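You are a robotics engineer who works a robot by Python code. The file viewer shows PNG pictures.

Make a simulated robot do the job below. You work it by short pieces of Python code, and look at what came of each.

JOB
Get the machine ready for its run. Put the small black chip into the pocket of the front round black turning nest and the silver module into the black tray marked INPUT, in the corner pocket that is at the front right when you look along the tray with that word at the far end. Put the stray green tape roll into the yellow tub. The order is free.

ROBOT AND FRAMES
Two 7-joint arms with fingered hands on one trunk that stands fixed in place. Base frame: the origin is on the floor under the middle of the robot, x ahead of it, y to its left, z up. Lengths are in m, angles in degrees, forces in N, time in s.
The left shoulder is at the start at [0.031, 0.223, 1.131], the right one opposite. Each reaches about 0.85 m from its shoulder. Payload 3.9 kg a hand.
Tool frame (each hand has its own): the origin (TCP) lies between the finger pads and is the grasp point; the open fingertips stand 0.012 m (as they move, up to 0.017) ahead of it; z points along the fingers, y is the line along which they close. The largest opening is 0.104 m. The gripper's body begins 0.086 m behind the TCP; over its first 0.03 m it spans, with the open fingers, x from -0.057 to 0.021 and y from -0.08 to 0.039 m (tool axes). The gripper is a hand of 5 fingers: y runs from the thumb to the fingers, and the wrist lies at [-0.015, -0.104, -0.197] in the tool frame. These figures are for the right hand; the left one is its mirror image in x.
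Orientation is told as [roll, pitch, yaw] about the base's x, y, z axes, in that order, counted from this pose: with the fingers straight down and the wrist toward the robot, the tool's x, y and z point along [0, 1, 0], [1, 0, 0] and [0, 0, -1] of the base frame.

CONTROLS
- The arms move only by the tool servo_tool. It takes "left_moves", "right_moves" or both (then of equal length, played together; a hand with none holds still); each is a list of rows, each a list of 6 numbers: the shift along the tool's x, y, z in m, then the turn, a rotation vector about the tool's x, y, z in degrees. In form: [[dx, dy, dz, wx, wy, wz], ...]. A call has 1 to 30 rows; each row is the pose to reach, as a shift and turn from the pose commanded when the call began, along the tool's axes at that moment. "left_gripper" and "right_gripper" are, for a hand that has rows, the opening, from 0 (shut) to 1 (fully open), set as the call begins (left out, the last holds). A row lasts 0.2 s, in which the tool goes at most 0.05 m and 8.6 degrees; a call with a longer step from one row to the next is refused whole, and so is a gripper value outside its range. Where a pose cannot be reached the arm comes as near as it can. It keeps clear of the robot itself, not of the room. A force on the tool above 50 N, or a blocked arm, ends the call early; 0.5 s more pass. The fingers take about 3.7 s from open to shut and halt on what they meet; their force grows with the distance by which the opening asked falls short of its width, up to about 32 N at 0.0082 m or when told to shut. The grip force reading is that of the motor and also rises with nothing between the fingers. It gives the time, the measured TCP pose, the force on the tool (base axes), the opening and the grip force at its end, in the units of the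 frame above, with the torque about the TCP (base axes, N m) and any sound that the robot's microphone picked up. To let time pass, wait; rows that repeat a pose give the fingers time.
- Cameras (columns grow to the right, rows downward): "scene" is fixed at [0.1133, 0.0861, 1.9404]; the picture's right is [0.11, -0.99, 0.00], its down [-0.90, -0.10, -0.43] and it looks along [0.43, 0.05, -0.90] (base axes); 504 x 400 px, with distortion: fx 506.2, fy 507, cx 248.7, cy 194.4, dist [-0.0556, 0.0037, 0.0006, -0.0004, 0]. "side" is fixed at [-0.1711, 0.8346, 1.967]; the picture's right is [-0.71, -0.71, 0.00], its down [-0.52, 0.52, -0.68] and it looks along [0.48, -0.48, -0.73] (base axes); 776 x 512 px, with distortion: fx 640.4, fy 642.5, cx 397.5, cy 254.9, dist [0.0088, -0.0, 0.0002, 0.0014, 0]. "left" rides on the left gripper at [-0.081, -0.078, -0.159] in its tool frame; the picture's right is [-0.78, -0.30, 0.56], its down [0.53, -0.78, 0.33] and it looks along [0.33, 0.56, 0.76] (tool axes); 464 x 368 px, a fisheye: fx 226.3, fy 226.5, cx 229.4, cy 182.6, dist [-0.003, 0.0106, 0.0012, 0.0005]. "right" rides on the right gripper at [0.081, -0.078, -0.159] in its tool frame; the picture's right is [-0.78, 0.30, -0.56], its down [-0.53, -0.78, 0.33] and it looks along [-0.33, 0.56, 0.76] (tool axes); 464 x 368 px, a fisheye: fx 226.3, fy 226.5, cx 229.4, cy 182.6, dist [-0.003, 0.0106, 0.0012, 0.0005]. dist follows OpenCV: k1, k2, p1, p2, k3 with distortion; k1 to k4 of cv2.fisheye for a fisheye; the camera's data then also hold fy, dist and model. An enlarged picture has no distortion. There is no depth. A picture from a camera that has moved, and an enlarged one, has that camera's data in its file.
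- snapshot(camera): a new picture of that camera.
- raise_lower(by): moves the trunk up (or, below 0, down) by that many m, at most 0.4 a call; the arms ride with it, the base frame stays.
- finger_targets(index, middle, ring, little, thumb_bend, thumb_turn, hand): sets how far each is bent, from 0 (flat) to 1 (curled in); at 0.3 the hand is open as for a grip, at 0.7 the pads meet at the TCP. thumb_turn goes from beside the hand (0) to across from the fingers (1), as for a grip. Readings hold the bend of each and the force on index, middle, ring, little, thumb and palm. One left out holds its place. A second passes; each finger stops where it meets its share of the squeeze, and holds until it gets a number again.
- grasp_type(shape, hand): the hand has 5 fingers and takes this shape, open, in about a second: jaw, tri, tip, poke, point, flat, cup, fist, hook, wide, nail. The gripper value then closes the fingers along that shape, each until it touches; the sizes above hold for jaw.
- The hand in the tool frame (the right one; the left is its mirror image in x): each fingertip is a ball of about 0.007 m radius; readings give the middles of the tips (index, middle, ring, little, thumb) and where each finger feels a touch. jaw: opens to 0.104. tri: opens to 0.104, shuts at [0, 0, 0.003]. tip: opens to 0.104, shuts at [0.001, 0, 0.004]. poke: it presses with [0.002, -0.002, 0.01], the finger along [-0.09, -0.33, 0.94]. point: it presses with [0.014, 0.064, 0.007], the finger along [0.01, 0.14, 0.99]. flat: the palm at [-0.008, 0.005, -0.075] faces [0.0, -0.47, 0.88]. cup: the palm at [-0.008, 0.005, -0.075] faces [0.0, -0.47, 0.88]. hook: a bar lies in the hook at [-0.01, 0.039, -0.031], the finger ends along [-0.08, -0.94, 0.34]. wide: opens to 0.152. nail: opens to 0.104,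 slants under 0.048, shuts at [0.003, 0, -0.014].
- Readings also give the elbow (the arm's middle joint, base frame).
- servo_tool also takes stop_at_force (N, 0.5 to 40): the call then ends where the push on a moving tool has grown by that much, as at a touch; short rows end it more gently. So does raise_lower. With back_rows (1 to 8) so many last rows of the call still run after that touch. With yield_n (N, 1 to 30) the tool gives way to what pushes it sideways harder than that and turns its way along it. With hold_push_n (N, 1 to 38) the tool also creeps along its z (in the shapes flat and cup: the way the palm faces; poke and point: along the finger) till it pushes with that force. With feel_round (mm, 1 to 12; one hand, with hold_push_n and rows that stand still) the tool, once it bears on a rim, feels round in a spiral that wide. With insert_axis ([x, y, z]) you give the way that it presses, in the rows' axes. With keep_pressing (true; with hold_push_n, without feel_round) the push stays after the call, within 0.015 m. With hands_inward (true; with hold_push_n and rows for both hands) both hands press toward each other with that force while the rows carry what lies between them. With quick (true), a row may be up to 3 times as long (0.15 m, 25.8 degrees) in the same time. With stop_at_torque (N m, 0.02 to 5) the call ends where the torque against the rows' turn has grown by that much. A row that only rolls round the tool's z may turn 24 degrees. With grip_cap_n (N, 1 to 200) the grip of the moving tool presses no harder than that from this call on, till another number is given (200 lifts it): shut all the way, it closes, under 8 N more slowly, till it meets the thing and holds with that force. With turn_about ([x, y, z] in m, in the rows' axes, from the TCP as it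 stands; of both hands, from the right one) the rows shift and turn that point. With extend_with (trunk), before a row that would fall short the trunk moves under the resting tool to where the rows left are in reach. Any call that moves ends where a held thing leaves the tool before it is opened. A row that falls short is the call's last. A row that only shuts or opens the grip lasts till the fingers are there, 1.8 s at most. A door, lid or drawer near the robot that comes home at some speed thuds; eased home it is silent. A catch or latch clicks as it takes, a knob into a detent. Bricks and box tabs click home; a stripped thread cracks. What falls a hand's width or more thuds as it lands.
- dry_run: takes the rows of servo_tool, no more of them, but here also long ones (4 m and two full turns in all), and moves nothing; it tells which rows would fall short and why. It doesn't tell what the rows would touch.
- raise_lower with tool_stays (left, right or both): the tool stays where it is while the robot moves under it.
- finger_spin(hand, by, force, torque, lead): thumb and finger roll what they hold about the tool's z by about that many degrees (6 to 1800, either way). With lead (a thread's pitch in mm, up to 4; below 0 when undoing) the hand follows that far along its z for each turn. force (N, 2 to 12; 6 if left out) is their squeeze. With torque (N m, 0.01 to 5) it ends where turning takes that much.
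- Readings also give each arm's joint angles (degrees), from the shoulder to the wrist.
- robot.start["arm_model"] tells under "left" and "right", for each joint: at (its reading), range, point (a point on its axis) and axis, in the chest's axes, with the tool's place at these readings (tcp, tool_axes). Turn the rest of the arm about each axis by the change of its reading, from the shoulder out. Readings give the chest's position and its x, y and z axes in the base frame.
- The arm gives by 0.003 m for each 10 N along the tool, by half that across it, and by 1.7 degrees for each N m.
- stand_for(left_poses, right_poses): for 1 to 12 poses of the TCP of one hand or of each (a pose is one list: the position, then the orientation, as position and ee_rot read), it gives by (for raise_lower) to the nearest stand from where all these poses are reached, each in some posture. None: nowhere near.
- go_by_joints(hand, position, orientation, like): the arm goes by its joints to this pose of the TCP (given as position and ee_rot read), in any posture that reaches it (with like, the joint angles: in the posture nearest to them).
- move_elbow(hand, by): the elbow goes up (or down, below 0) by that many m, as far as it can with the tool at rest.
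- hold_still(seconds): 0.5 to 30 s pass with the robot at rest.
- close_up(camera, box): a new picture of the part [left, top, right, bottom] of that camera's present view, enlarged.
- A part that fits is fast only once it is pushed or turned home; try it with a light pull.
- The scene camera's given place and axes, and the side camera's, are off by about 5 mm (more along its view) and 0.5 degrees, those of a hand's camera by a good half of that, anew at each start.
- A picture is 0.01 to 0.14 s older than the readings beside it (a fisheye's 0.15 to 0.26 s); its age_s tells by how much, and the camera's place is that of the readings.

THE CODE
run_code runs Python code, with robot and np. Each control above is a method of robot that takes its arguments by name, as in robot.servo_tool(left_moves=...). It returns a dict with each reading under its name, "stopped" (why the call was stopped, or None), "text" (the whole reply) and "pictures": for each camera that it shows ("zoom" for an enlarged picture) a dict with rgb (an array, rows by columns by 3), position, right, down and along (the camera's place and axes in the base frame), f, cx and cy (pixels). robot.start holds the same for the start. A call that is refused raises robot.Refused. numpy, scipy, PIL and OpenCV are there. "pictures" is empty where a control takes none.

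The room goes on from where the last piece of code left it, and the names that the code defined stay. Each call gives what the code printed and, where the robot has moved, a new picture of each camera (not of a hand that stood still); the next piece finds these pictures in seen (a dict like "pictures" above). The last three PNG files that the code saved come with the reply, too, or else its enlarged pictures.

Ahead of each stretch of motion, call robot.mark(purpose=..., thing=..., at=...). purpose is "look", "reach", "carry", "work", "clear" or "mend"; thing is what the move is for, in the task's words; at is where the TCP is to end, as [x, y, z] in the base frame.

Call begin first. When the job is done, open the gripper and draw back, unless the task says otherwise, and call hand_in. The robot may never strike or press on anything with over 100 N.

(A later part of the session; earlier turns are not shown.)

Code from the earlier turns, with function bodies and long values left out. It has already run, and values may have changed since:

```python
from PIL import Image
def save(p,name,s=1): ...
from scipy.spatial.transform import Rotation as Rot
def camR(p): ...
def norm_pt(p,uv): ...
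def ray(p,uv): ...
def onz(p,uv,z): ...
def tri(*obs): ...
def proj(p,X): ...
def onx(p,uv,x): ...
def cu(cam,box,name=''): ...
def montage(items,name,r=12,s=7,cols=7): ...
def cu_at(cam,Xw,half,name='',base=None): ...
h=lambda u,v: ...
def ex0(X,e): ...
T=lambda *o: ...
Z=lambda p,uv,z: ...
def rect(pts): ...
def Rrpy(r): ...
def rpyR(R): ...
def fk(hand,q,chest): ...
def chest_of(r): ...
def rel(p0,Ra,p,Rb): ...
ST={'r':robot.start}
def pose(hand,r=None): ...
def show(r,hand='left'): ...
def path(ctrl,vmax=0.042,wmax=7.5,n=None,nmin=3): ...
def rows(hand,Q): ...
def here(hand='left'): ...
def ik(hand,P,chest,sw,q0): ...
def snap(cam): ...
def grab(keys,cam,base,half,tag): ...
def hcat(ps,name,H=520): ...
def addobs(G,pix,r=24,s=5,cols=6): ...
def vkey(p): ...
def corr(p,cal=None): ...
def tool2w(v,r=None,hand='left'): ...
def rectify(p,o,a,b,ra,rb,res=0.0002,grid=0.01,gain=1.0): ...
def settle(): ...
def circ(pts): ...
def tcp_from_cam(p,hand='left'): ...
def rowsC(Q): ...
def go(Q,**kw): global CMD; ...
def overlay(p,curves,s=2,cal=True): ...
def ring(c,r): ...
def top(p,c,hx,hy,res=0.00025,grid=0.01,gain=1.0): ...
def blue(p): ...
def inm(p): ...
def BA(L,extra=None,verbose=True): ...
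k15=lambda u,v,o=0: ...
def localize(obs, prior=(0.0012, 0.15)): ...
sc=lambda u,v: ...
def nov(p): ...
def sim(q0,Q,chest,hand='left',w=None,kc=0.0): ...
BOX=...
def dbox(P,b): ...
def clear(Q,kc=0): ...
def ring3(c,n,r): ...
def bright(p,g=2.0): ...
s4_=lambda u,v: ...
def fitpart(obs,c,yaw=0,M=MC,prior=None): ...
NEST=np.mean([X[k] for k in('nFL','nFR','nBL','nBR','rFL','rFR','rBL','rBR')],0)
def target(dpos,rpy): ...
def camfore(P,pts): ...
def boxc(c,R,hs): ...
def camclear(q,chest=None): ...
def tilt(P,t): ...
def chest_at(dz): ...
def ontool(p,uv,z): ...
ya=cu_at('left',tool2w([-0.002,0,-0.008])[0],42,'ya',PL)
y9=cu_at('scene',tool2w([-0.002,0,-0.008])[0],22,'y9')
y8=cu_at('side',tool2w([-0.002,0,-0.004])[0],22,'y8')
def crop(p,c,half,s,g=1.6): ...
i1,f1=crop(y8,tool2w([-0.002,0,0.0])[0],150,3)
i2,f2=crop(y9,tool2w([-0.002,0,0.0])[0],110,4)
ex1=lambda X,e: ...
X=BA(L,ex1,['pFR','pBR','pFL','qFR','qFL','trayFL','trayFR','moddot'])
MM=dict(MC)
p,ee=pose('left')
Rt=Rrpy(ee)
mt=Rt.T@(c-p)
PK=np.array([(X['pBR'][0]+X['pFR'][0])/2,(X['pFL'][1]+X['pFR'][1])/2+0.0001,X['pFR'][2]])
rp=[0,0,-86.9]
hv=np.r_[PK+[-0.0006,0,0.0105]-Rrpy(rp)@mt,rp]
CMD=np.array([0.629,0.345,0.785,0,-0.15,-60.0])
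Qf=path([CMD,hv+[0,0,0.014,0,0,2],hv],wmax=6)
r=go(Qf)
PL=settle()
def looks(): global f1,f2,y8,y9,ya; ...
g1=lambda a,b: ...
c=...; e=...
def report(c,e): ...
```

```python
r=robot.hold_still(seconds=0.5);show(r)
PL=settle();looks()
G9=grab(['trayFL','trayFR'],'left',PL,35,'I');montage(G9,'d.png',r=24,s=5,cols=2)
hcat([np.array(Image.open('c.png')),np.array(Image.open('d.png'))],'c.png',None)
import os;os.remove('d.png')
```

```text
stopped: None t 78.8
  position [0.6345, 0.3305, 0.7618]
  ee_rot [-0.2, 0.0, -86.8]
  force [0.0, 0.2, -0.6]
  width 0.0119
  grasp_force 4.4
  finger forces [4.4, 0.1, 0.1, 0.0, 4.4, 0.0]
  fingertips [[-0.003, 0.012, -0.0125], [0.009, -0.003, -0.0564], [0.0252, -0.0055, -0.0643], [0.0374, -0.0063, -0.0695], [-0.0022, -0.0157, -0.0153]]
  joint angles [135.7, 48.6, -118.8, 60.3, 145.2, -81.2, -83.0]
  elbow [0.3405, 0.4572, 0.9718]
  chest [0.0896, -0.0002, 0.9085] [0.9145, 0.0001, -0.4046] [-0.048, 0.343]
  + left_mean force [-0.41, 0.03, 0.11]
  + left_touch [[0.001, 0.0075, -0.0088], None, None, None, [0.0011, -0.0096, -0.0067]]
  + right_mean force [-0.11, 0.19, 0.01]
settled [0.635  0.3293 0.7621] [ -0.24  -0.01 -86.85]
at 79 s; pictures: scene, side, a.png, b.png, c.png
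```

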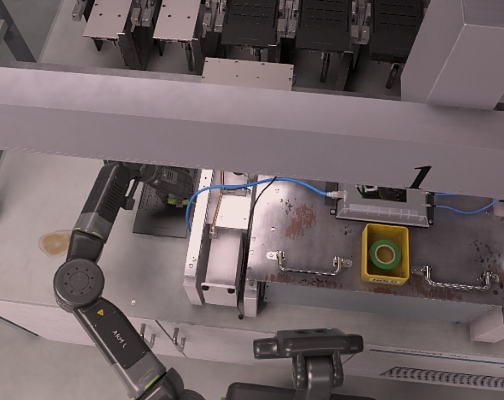

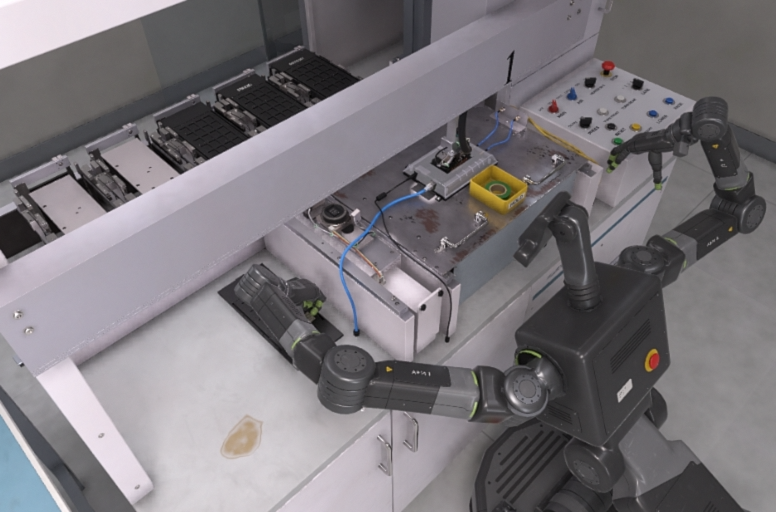

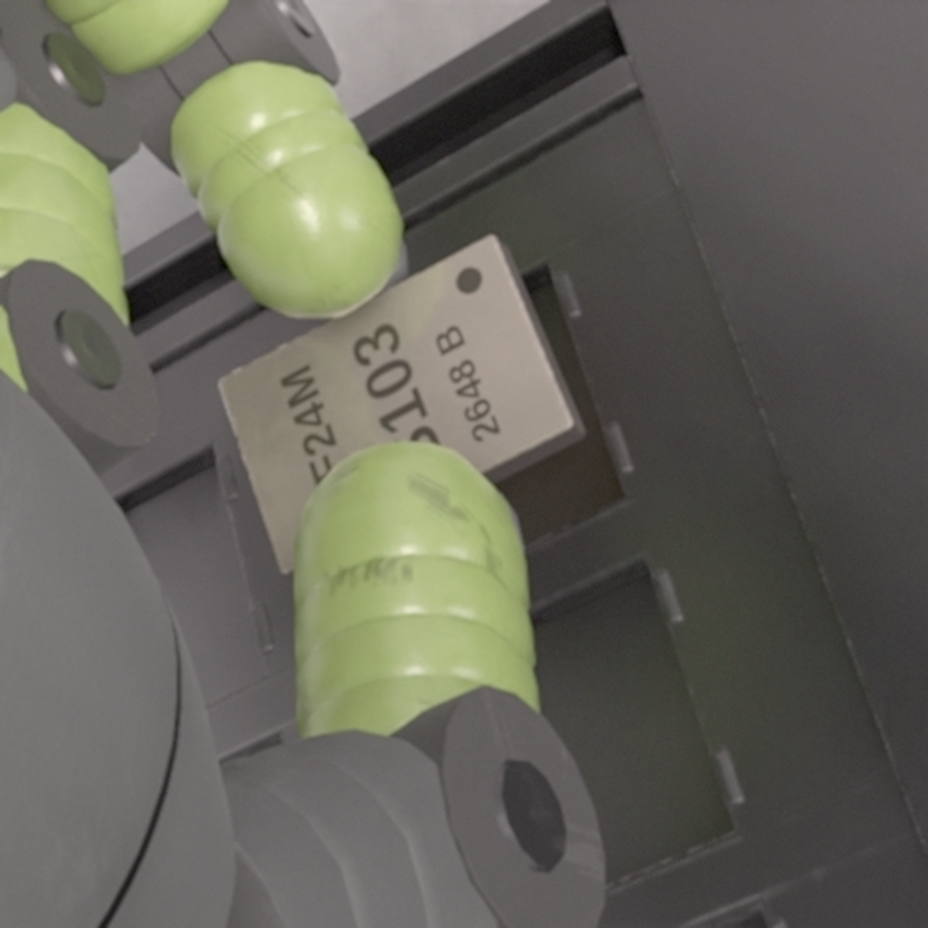

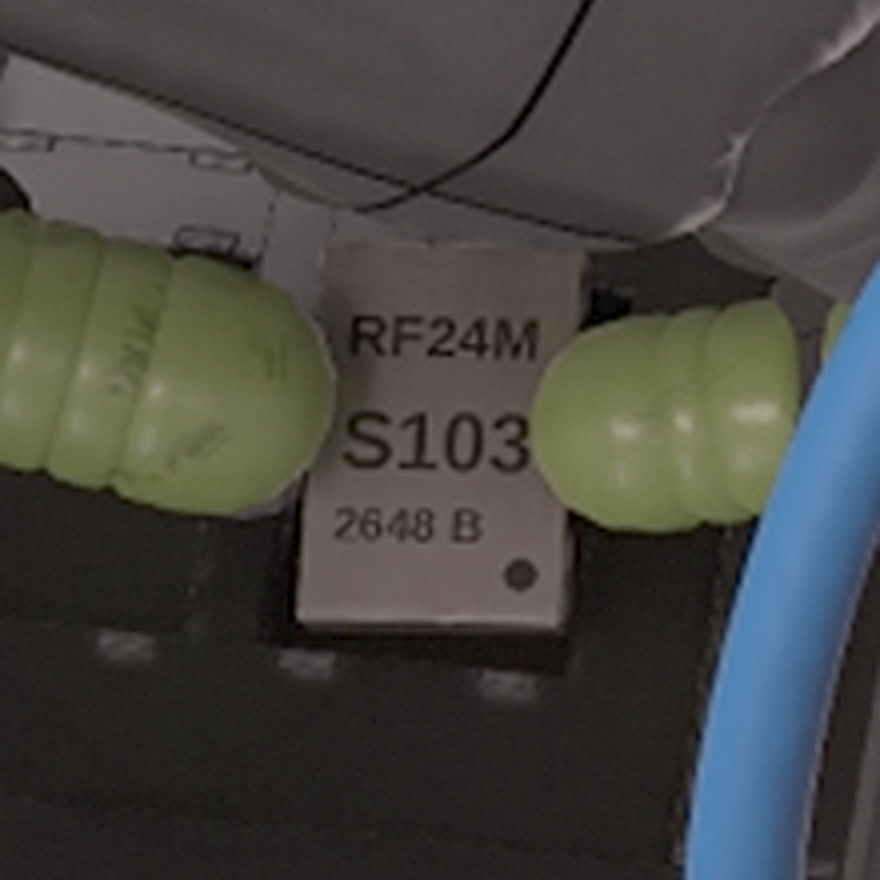

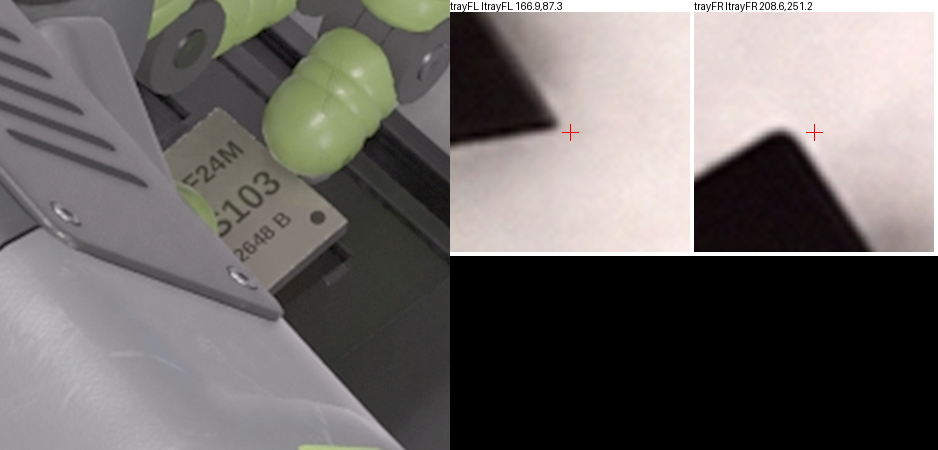

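```python
o=[(G9[0][1],np.array(G9[0][2])+[(558-570)/5,(127-132)/5],X['trayFL']),(G9[1][1],np.array(G9[1][2])+[(783-814)/5,(128-132)/5],X['trayFR'])]
localize([(ya,h(549,262),X['pFR']),(ya,h(626,498),X['pFL']),(ya,h(646,556),X['qFR']),(ya,h(736,833),X['qFL'])]+o)
c,e=fitpart([(ya,h(218,381),'BR'),(ya,h(494,233),'FR'),(ya,h(575,424),'FL'),(ya,h(282,574),'BL'),(ya,h(469,281),'dot'),
 (y8,g1(347.5,222.5),'FR'),(y8,g1(219,107),'BR'),(y8,g1(317.5,217),'dot'),
 (y9,f2(324,241),'BL'),(y9,f2(585,250),'BR'),(y9,f2(561,627),'FR'),(y9,f2(296,621),'FL'),(y9,f2(520,574),'dot')],PK+[0,0,0.01],0,MM)
report(c,e)
```

```text
view corr [ 0.82  0.23 -0.37] [ 0.04 -0.06  0.05] res [-1.3 -0.2  0.6  0.5 -0.8 -0.   0.9 -0.2 -0.3 -0.3  0.7  0.1]
part [0.6323 0.331  0.772 ] rpy [ -1.1 -11.6   4.9] sd [0.07 0.05 0.12 0.58 0.4  0.18] res [ 0.4 -0.8 -0.3  0.7 -0.8  0.1  0.3 -0.7  0.4  0.5  0.1 -1.2 -0.3 -0.2 -0.2  0.9 -0.3  1.1 -0.9 -0.  -0.4 -0.6  0.8 -0.3  0.2  0.6]
centre [-2.13 -1.22 10.17]
FL top [-14.9   6.1   7.5] bottom [-14.3   6.1   4.6]
FR top [-13.5 -10.6   7.8] bottom [-12.9 -10.6   4.9]
BL top [ 9.3  8.2 12.5] bottom [9.9 8.2 9.6]
BR top [10.7 -8.5 12.8] bottom [11.3 -8.5  9.9]
at 79 s; pictures: none, as the robot has not moved
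```

```python
cam=tool2w([-0.086,-0.086,-0.17])[0]
u1=cu_at('scene',cam,30,'u1');u2=cu_at('side',cam,35,'u2')
hcat([bright(u1,1.5),bright(u2,1.5)],'a.png',640)
chn=chest_of(ST['r']);qn=ST['r']['left_joint angles']
pf,Rf_,_,_=fk('left',qn,chn);P_=np.r_[pf,rpyR(Rf_)]
for dy in(0,-2,-3,-4.9):
    print(dy,[camclear(sim(qn,[tilt(P_+[0.0016,0.0012,-0.008,0,0,dy],t)],chn)[-1][0]) for t in(0,1,2,3)])
```

```text
0 [0.0053, 0.007, 0.0087, 0.0103]
-2 [0.0029, 0.0046, 0.0063, 0.008]
-3 [0.0017, 0.0034, 0.0051, 0.0068]
-4.9 [-0.0007, 0.0011, 0.0028, 0.0045]
at 79 s; pictures: a.png
```

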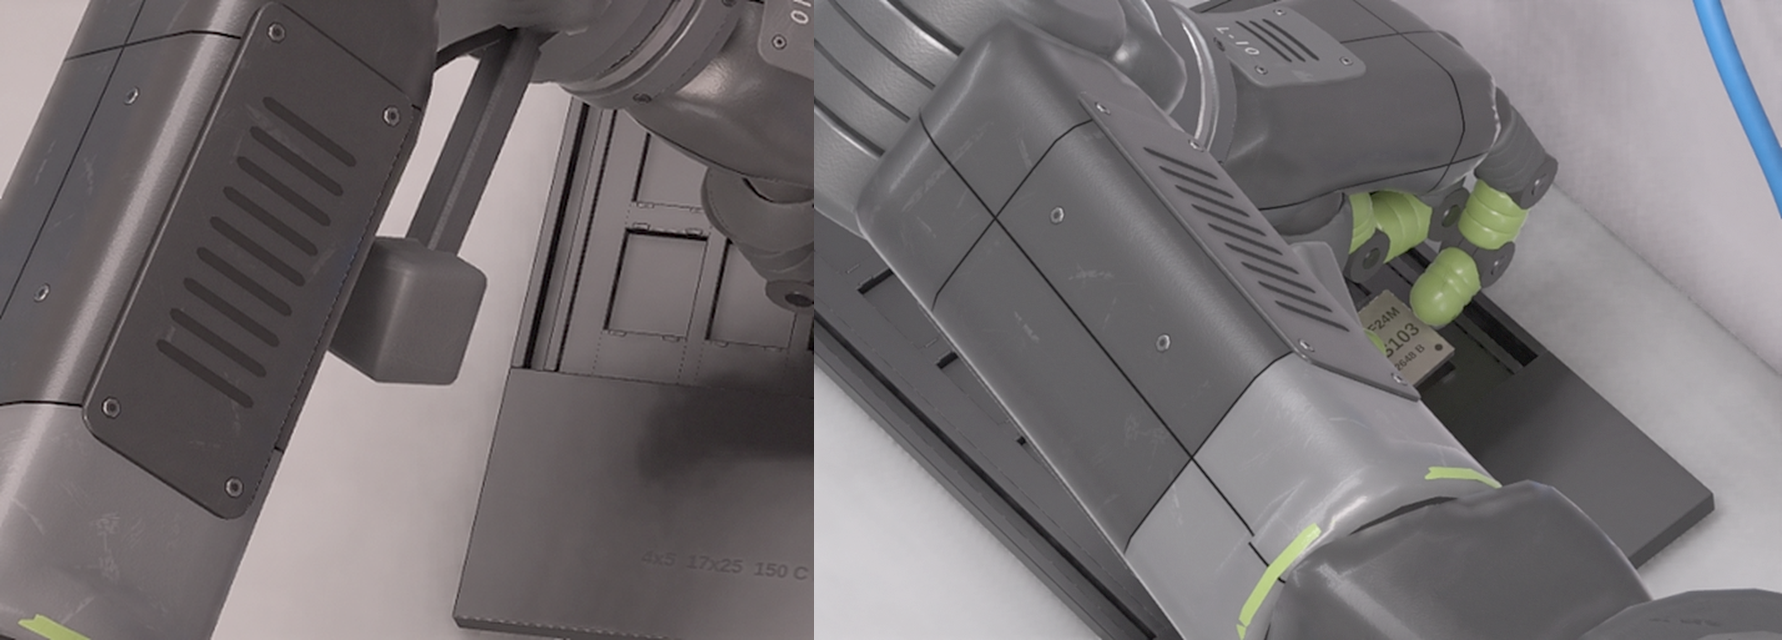

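```python
ct=np.array([-0.002,-0.0018,-0.0104])
rp=list(tilt(CMD+[0,0,0,0,0,-3.2],0.7)[3:])
t1=target([0.0015,0.0012,-0.003],rp)
Q=[CMD+(t1-CMD)*a for a in(0.35,0.75,1)]+[t1-[0,0,0.001*i,0,0,0] for i in range(1,6)]
r=go(Q,stop_at_force=1.5);print(camclear(r['left_joint angles']))
PL=settle();looks()
```

```text
stopped: stopped in row 8 (left hand): the force on the tool changed by as much as was asked; the commanded pose now lies on the row's line, as far along as the tool got t 81.1
  position [0.6365, 0.3305, 0.7549]
  ee_rot [0.5, 0.1, -90.1]
  force [0.7, -0.2, 1.6]
  width 0.0122
  grasp_force 5.4
  finger forces [7.0, 0.1, 0.1, 0.1, 7.1, 0.0]
  fingertips [[-0.0032, 0.0119, -0.0136], [0.009, -0.003, -0.0564], [0.0252, -0.0055, -0.0643], [0.0374, -0.0063, -0.0695], [-0.0019, -0.0151, -0.0135]]
  joint angles [131.7, 48.4, -113.3, 58.4, 141.9, -83.7, -85.7]
  elbow [0.3464, 0.4574, 0.9599]
  chest [0.0887, -0.0008, 0.9105] [0.915, 0.0002, -0.4035] [-0.049, 0.343]
  + left_touch [[0.0007, 0.0075, -0.0082], None, None, None, [0.0019, -0.01, -0.007]]
  + left joints allow a turn about the tool's z of [40.0, -250.0]
  + stopped in row 8 (left hand) the force on the tool changed by as much as was asked; the commanded pose now lies on the row's line, as far along as the tool got
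0.0008
settled [0.6353 0.332  0.7547] [  0.56   0.06 -90.38]
at 81 s; pictures: scene, left, side, a.png, b.png, c.png
```

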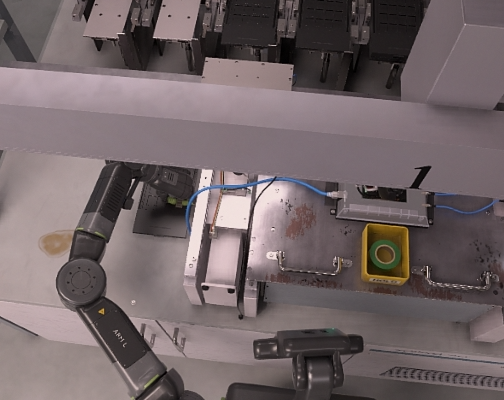

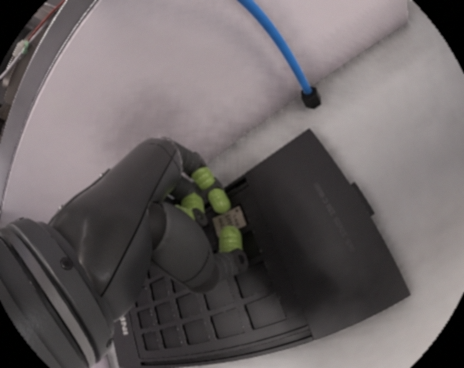

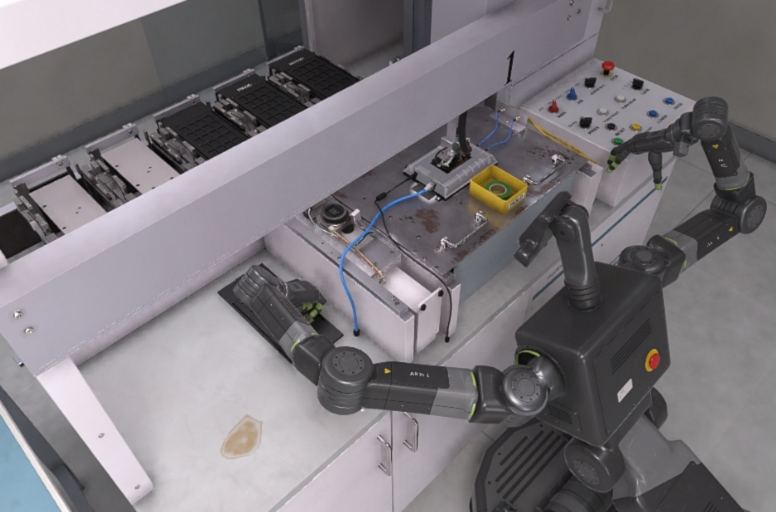

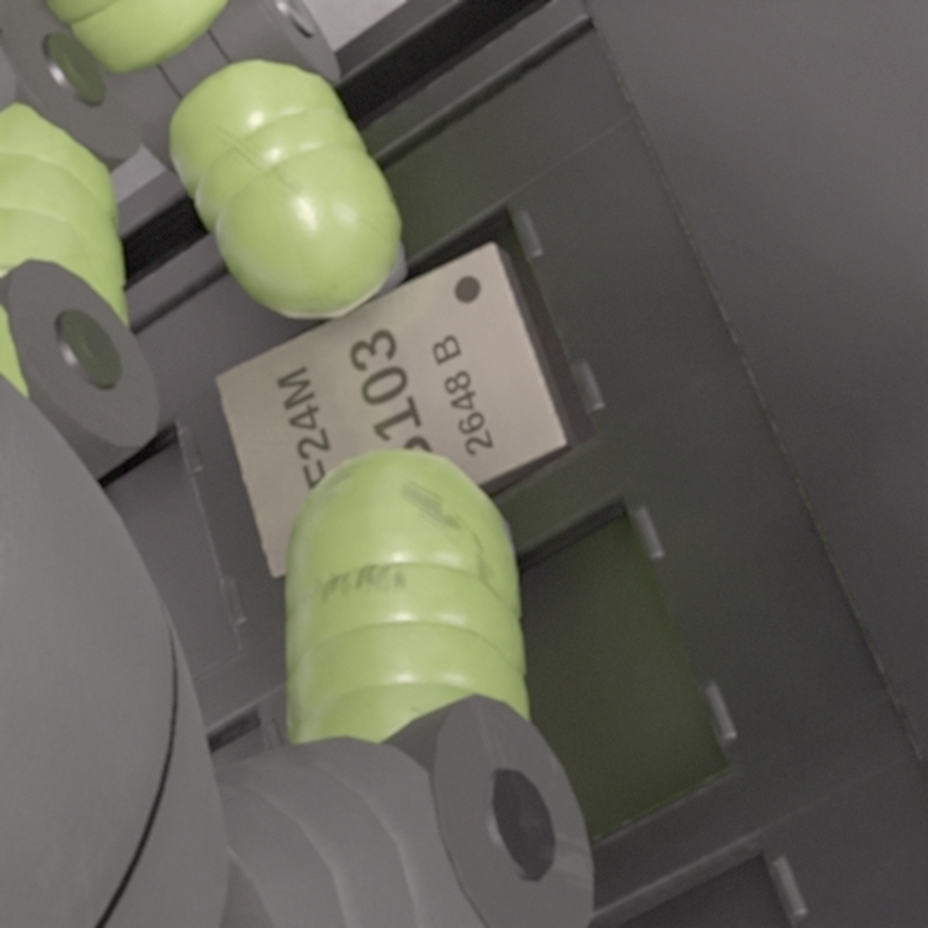

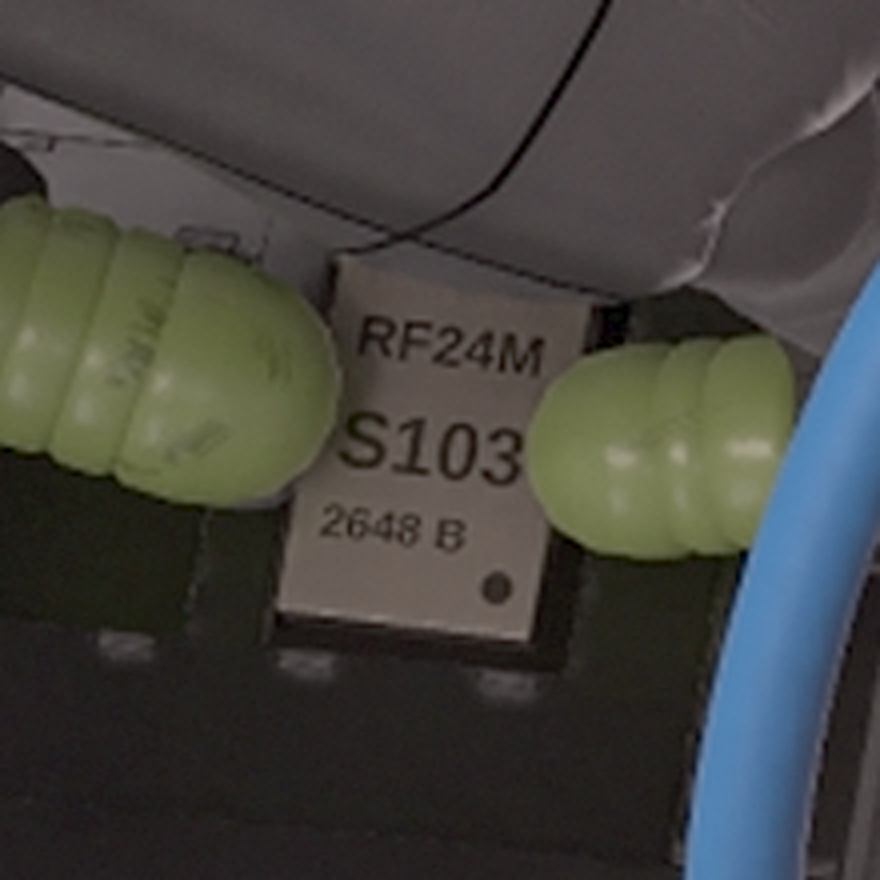

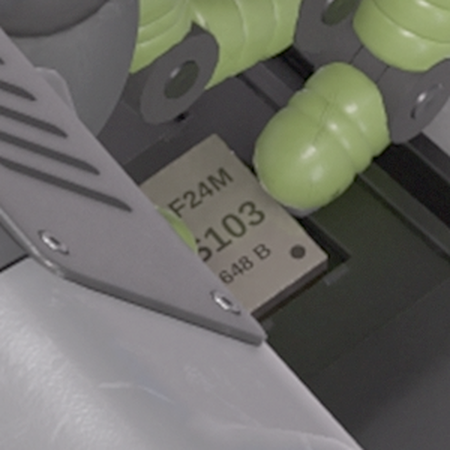

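```python
localize([(ya,h(508,202),X['pFR']),(ya,h(597,436),X['pFL']),(ya,h(623,494),X['qFR']),(ya,h(728,770),X['qFL'])])
c,e=fitpart([(ya,h(215,378),'BR'),(ya,h(494,242),'FR'),(ya,h(567,444),'FL'),(ya,h(271,576),'BL'),(ya,h(467,289),'dot'),
 (y8,g1(328,257),'FR'),(y8,g1(215,134),'BR'),(y8,g1(297.5,252),'dot'),
 (y9,f2(531,641),'FR'),(y9,f2(276,611),'FL'),(y9,f2(496,588),'dot')],PK+[0,0,0.003],0,MM)
report(c,e)
```

```text
view corr [-0.92 -0.07  1.36] [-0.05 -0.14 -0.16] res [-1.1  0.8  1.6  0.4 -1.8 -0.4  1.1 -0.6]
part [0.635  0.3327 0.7648] rpy [ -2.8 -11.1  -1.6] sd [0.08 0.07 0.14 0.63 0.43 0.21] res [ 0.3 -1.2 -0.5  0.3 -0.6 -1.   0.9 -0.2  0.5  0.6 -0.8  0.3 -1.1 -0.7 -0.4  0.6 -0.4 -0.2  0.2 -0.1  0.3  0.2]
centre [0.61 0.54 2.95]
FL top [-11.2   9.3   0.2] bottom [-10.7   9.1  -2.8]
FR top [-11.9  -7.5   1. ] bottom [-11.3  -7.7  -2. ]
BL top [13.1  8.6  4.9] bottom [13.7  8.4  2. ]
BR top [12.5 -8.2  5.7] bottom [13.  -8.3  2.8]
at 81 s; pictures: none, as the robot has not moved
```

```python
CMD[2]=0.7545
r=go([CMD+[-0.0005,-0.0002,0.0006,0,0,0.4],CMD+[-0.0014,-0.0004,0.0006,0,0,0.8]])
PL=settle();looks()
```

```text
stopped: None t 82.0
  position [0.6346, 0.3305, 0.7558]
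  ee_rot [0.4, 0.1, -89.5]
  force [0.6, 0.1, -0.2]
  width 0.0122
  grasp_force 5.3
  finger forces [5.9, 0.0, 0.0, 0.1, 6.0, 0.0]
  fingertips [[-0.0032, 0.0119, -0.0136], [0.009, -0.003, -0.0564], [0.0252, -0.0055, -0.0643], [0.0374, -0.0063, -0.0695], [-0.0019, -0.0151, -0.0135]]
  joint angles [132.0, 48.8, -113.3, 59.4, 141.6, -83.2, -84.6]
  elbow [0.3475, 0.4573, 0.9597]
  chest [0.0888, -0.0007, 0.9104] [0.9149, 0.0001, -0.4037] [-0.049, 0.343]
  + left_touch [[0.001, 0.0063, -0.0079], None, None, None, [0.002, -0.0107, -0.0068]]
  + left joints allow a turn about the tool's z of [40.0, -250.0]
settled [0.6353 0.3306 0.7556] [  0.53   0.14 -89.74]
at 82 s; pictures: scene, side, a.png, b.png, c.png
```

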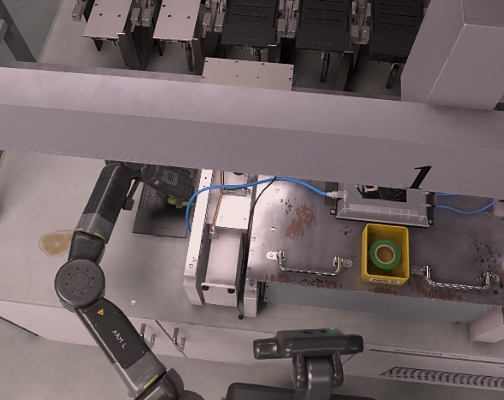

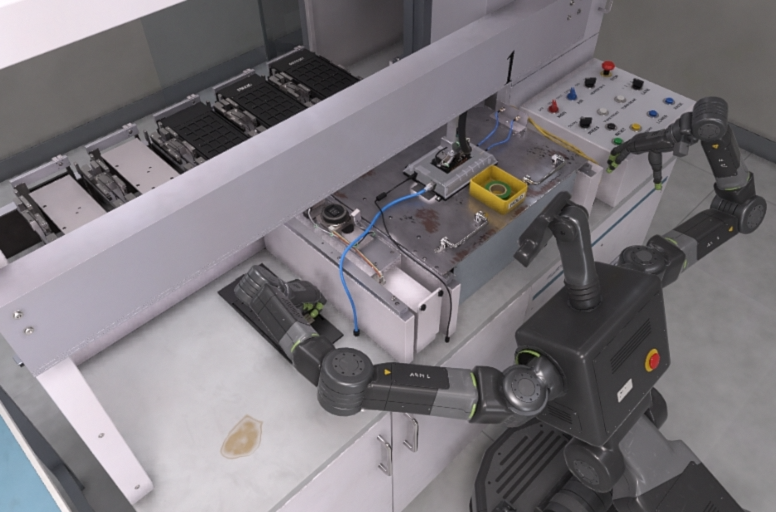

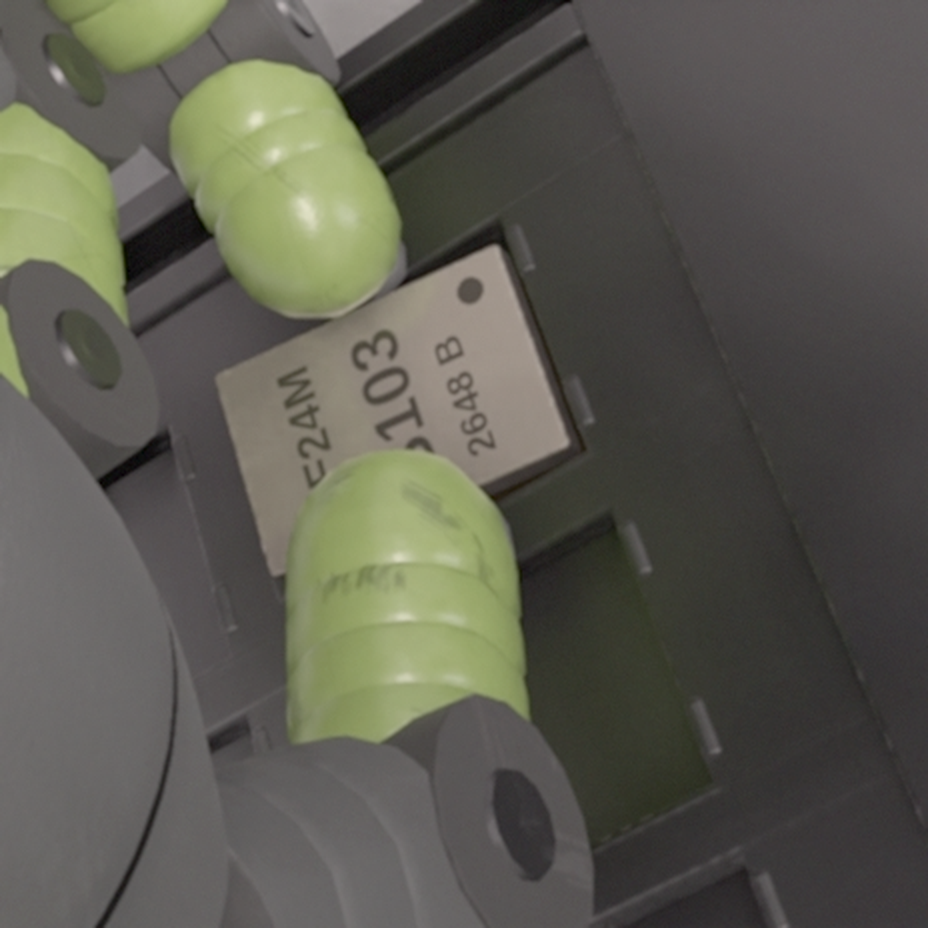

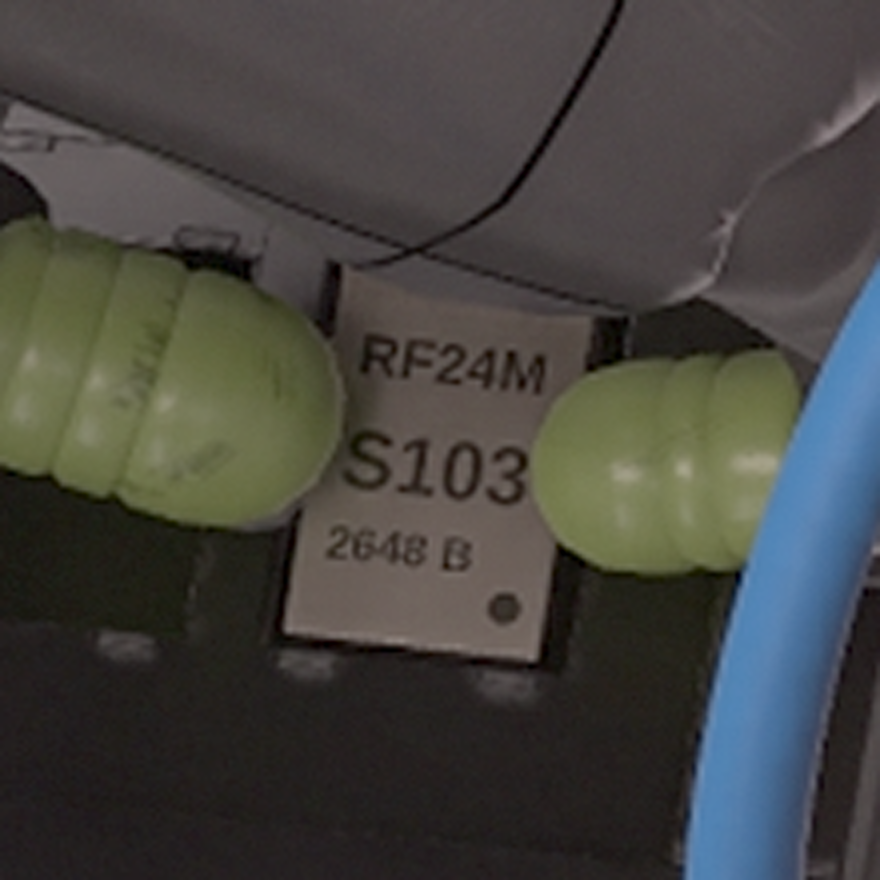

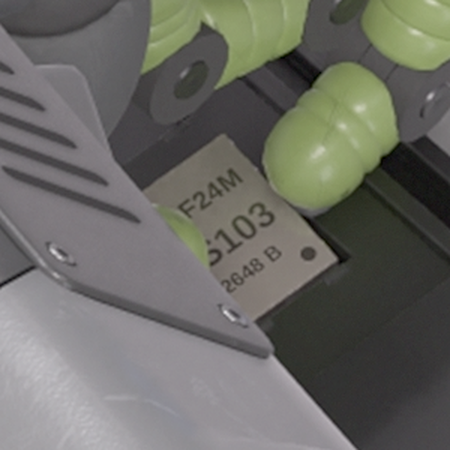

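```python
localize([(ya,h(500,217),X['pFR']),(ya,h(587,451),X['pFL']),(ya,h(612,510),X['qFR']),(ya,h(715,787),X['qFL'])])
c,e=fitpart([(ya,h(215,378),'BR'),(ya,h(496,243),'FR'),(ya,h(570,445),'FL'),(ya,h(271,576),'BL'),(ya,h(470,290),'dot'),
 (y8,g1(339,260),'FR'),(y8,g1(223,135),'BR'),(y8,g1(308,254),'dot'),
 (y9,f2(539,662),'FR'),(y9,f2(283,634),'FL'),(y9,f2(504,608),'dot')],PK+[0,0,0.003],0,MM)
report(c,e)
d=(c-PK)*1000
if -1.8<d[0]<-0.1 and abs(d[1])<1:
    robot.mark(purpose='clear',thing='silver module',at=[0.635,0.335,0.79])
    r=robot.servo_tool(left_moves=[[0]*6],left_gripper=0.2);show(r)
    PL=settle();looks()
```

```text
view corr [0.33 0.32 0.56] [-0.04 -0.03 -0.08] res [-0.7  0.1  1.6  0.8 -1.5 -0.4  0.5 -0.4]
part [0.6338 0.3322 0.7647] rpy [ -3.1 -12.8  -0.7] sd [0.08 0.07 0.15 0.66 0.47 0.22] res [ 0.1 -1.8 -0.2  0.2 -0.3 -1.6  1.4 -1.   0.2  0.3 -2.   0.4 -1.6 -0.2 -1.3  1.3 -0.2 -0.9  0.5 -0.5  0.3 -0.3]
centre [-0.6   0.01  2.9 ]
FL top [-12.5   8.6  -0.3] bottom [-11.8   8.4  -3.2]
FR top [-12.9  -8.2   0.6] bottom [-12.2  -8.4  -2.3]
BL top [11.7  8.2  5.2] bottom [12.4  8.1  2.3]
BR top [11.3 -8.5  6.1] bottom [11.9 -8.7  3.2]
stopped: None t 83.4
  position [0.6347, 0.3307, 0.7557]
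  ee_rot [0.4, 0.0, -89.5]
  force [0.3, 0.4, 0.1]
  width 0.0219
  grasp_force 0.1
  finger forces [0.5, 0.0, 0.0, 0.1, 0.0, 0.1]
  fingertips [[-0.0024, 0.018, -0.0142], [0.0086, -0.0036, -0.0531], [0.0247, -0.006, -0.0602], [0.0361, -0.008, -0.0666], [-0.001, -0.0191, -0.0142]]
  joint angles [132.0, 48.8, -113.3, 59.4, 141.7, -83.2, -84.7]
  elbow [0.3475, 0.4573, 0.9597]
  chest [0.0888, -0.0006, 0.9105] [0.9149, 0.0001, -0.4037] [-0.049, 0.343]
  + left_mean force [0.06, 0.15, -0.11]
  + left_touch [[-0.0051, 0.0226, -0.0072], None, None, None, None]
  + right_mean force [-0.09, 0.08, 0.04]
  + left joints allow a turn about the tool's z of [40.0, -250.0]
settled [0.6354 0.3308 0.7555] [  0.54   0.11 -89.73]
at 83 s; pictures: scene, left, side, a.png, b.png, c.png
```

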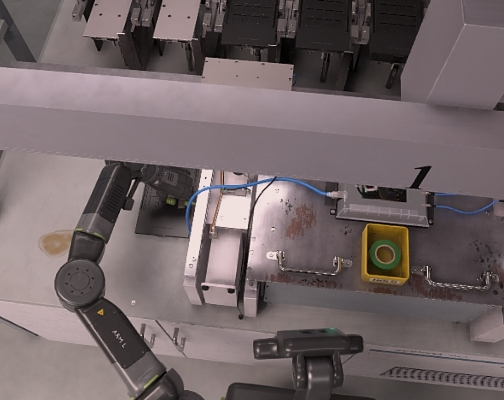

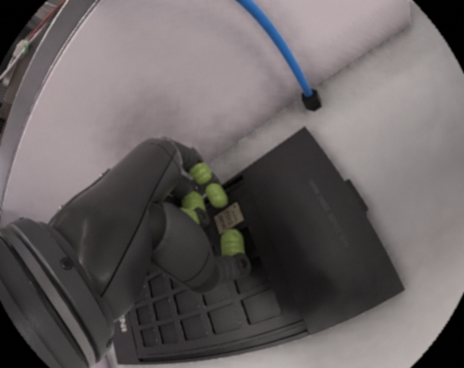

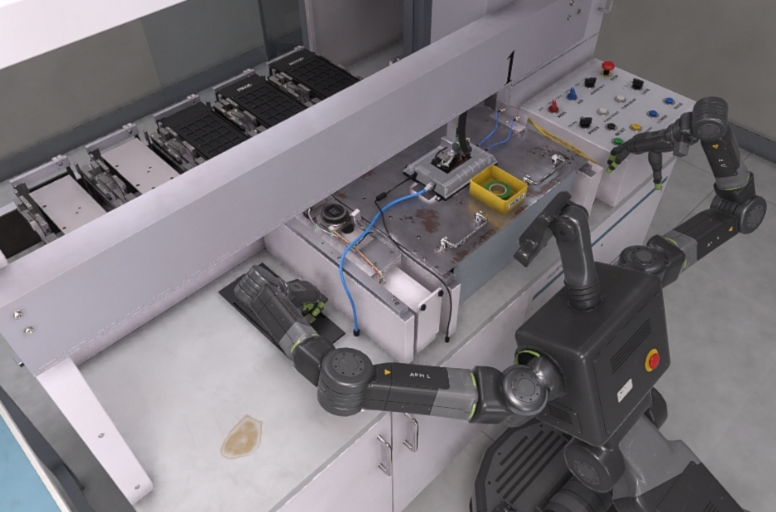

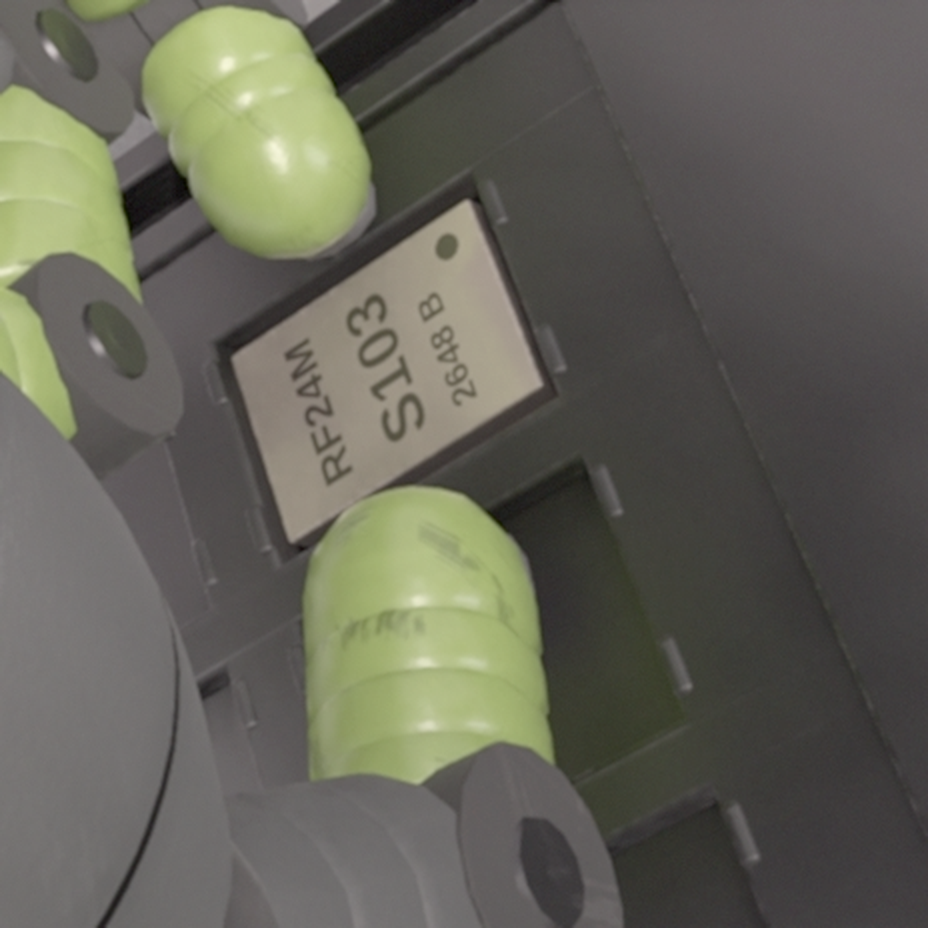

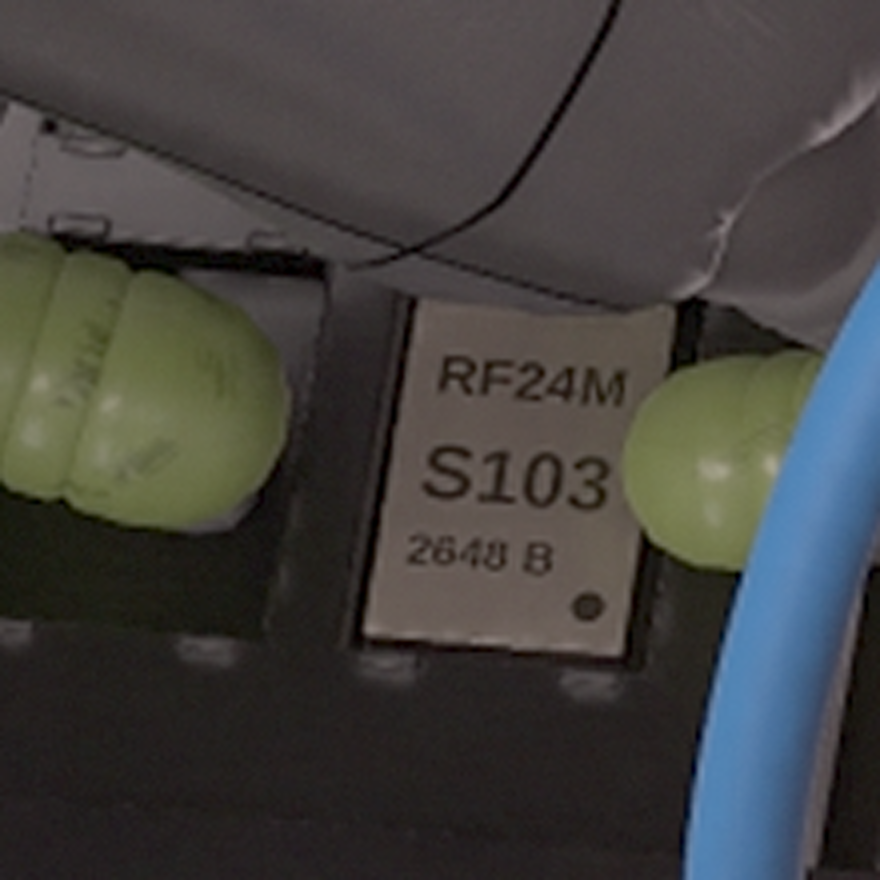

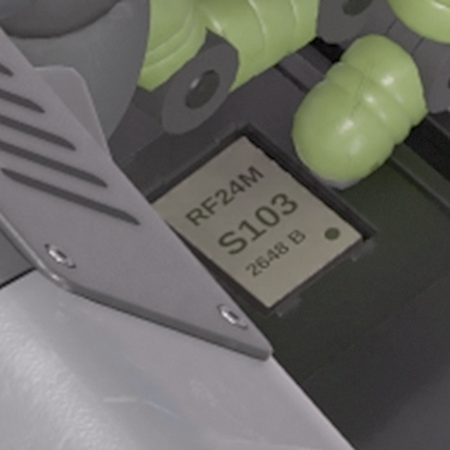

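```python
end=np.array([0.40,0.50,0.95,0,0,-25])
robot.mark(purpose='clear',thing='silver module',at=[0.40,0.50,0.95])
r=go([CMD+[0,0,0.004,0,0,0],CMD+[0,0,0.012,0,0,2],CMD+[-0.002,0.003,0.024,0,0,6]])
Q=path([CMD,[0.60,0.39,0.82,0,0,-60],[0.50,0.47,0.90,0,0,-35],end],vmax=0.036)
t=robot.dry_run(left_moves=rowsC(Q))['text'].split('\n')[0];print(t)
print(min(min(dbox(P[:3]+Rrpy(P[3:])@[-0.081,-0.078,-0.159],b) for b in BOX.values()) for P in Q))
if 'every row' in t: r=go(Q,left_gripper=1.0)
v1=cu('side',[200,250,360,380]);v2=cu_at('side',PK+[0,-0.005,0],22);v3=cu_at('side',NEST,22);v4=cu_at('scene',[0.473,-0.145,0.98],40);v5=cu_at('scene',PK+[0,-0.005,0],20);v6=cu('side',[540,50,700,180])
hcat([v1,v2],'a.png',None);hcat([bright(v3,1.4),v4],'b.png',513);hcat([v5,v6],'c.png',513)
```

```text
stopped: None t 84.5
  position [0.6332, 0.3341, 0.7795]
  ee_rot [0.7, -0.3, -83.4]
  force [-0.1, 0.4, -0.6]
  width 0.0217
  grasp_force 0.1
  finger forces [0.0, 0.0, 0.0, 0.0, 0.0, 0.0]
  fingertips [[-0.0024, 0.018, -0.0142], [0.0096, -0.0039, -0.0484], [0.0258, -0.0059, -0.055], [0.0354, -0.009, -0.0627], [-0.0019, -0.0182, -0.0139]]
  joint angles [135.2, 51.3, -112.8, 62.7, 140.3, -81.0, -77.4]
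  elbow [0.3314, 0.4684, 0.9656]
  chest [0.0887, -0.0007, 0.9105] [0.915, 0.0001, -0.4036] [-0.049, 0.343]
  + left joints allow a turn about the tool's z of [40.0, -230.0]
every row is in reach
0.1164336464117322
stopped: None t 87.5
  position [0.3997, 0.5006, 0.9524]
  ee_rot [-0.3, 0.0, -25.1]
  force [-0.5, 0.4, 0.0]
  width 0.091
  grasp_force 0.0
  finger forces [0.0, 0.0, 0.1, 0.1, 0.0, 0.0]
  fingertips [[0.0004, 0.0575, 0.0023], [0.0087, -0.0039, -0.0466], [0.0249, -0.0066, -0.0548], [0.0375, -0.0079, -0.0625], [-0.0002, -0.0596, 0.0011]]
  joint angles [158.9, 91.0, -81.7, 93.4, 106.7, -107.9, -12.9]
  elbow [0.1284, 0.5533, 0.9082]
  chest [0.0866, 0.0009, 0.9097] [0.9157, -0.0001, -0.4018] [-0.049, 0.343]
  + left joints allow a turn about the tool's z of [30.0, -50.0]
at 88 s; pictures: scene, left, side, a.png, b.png, c.png
```

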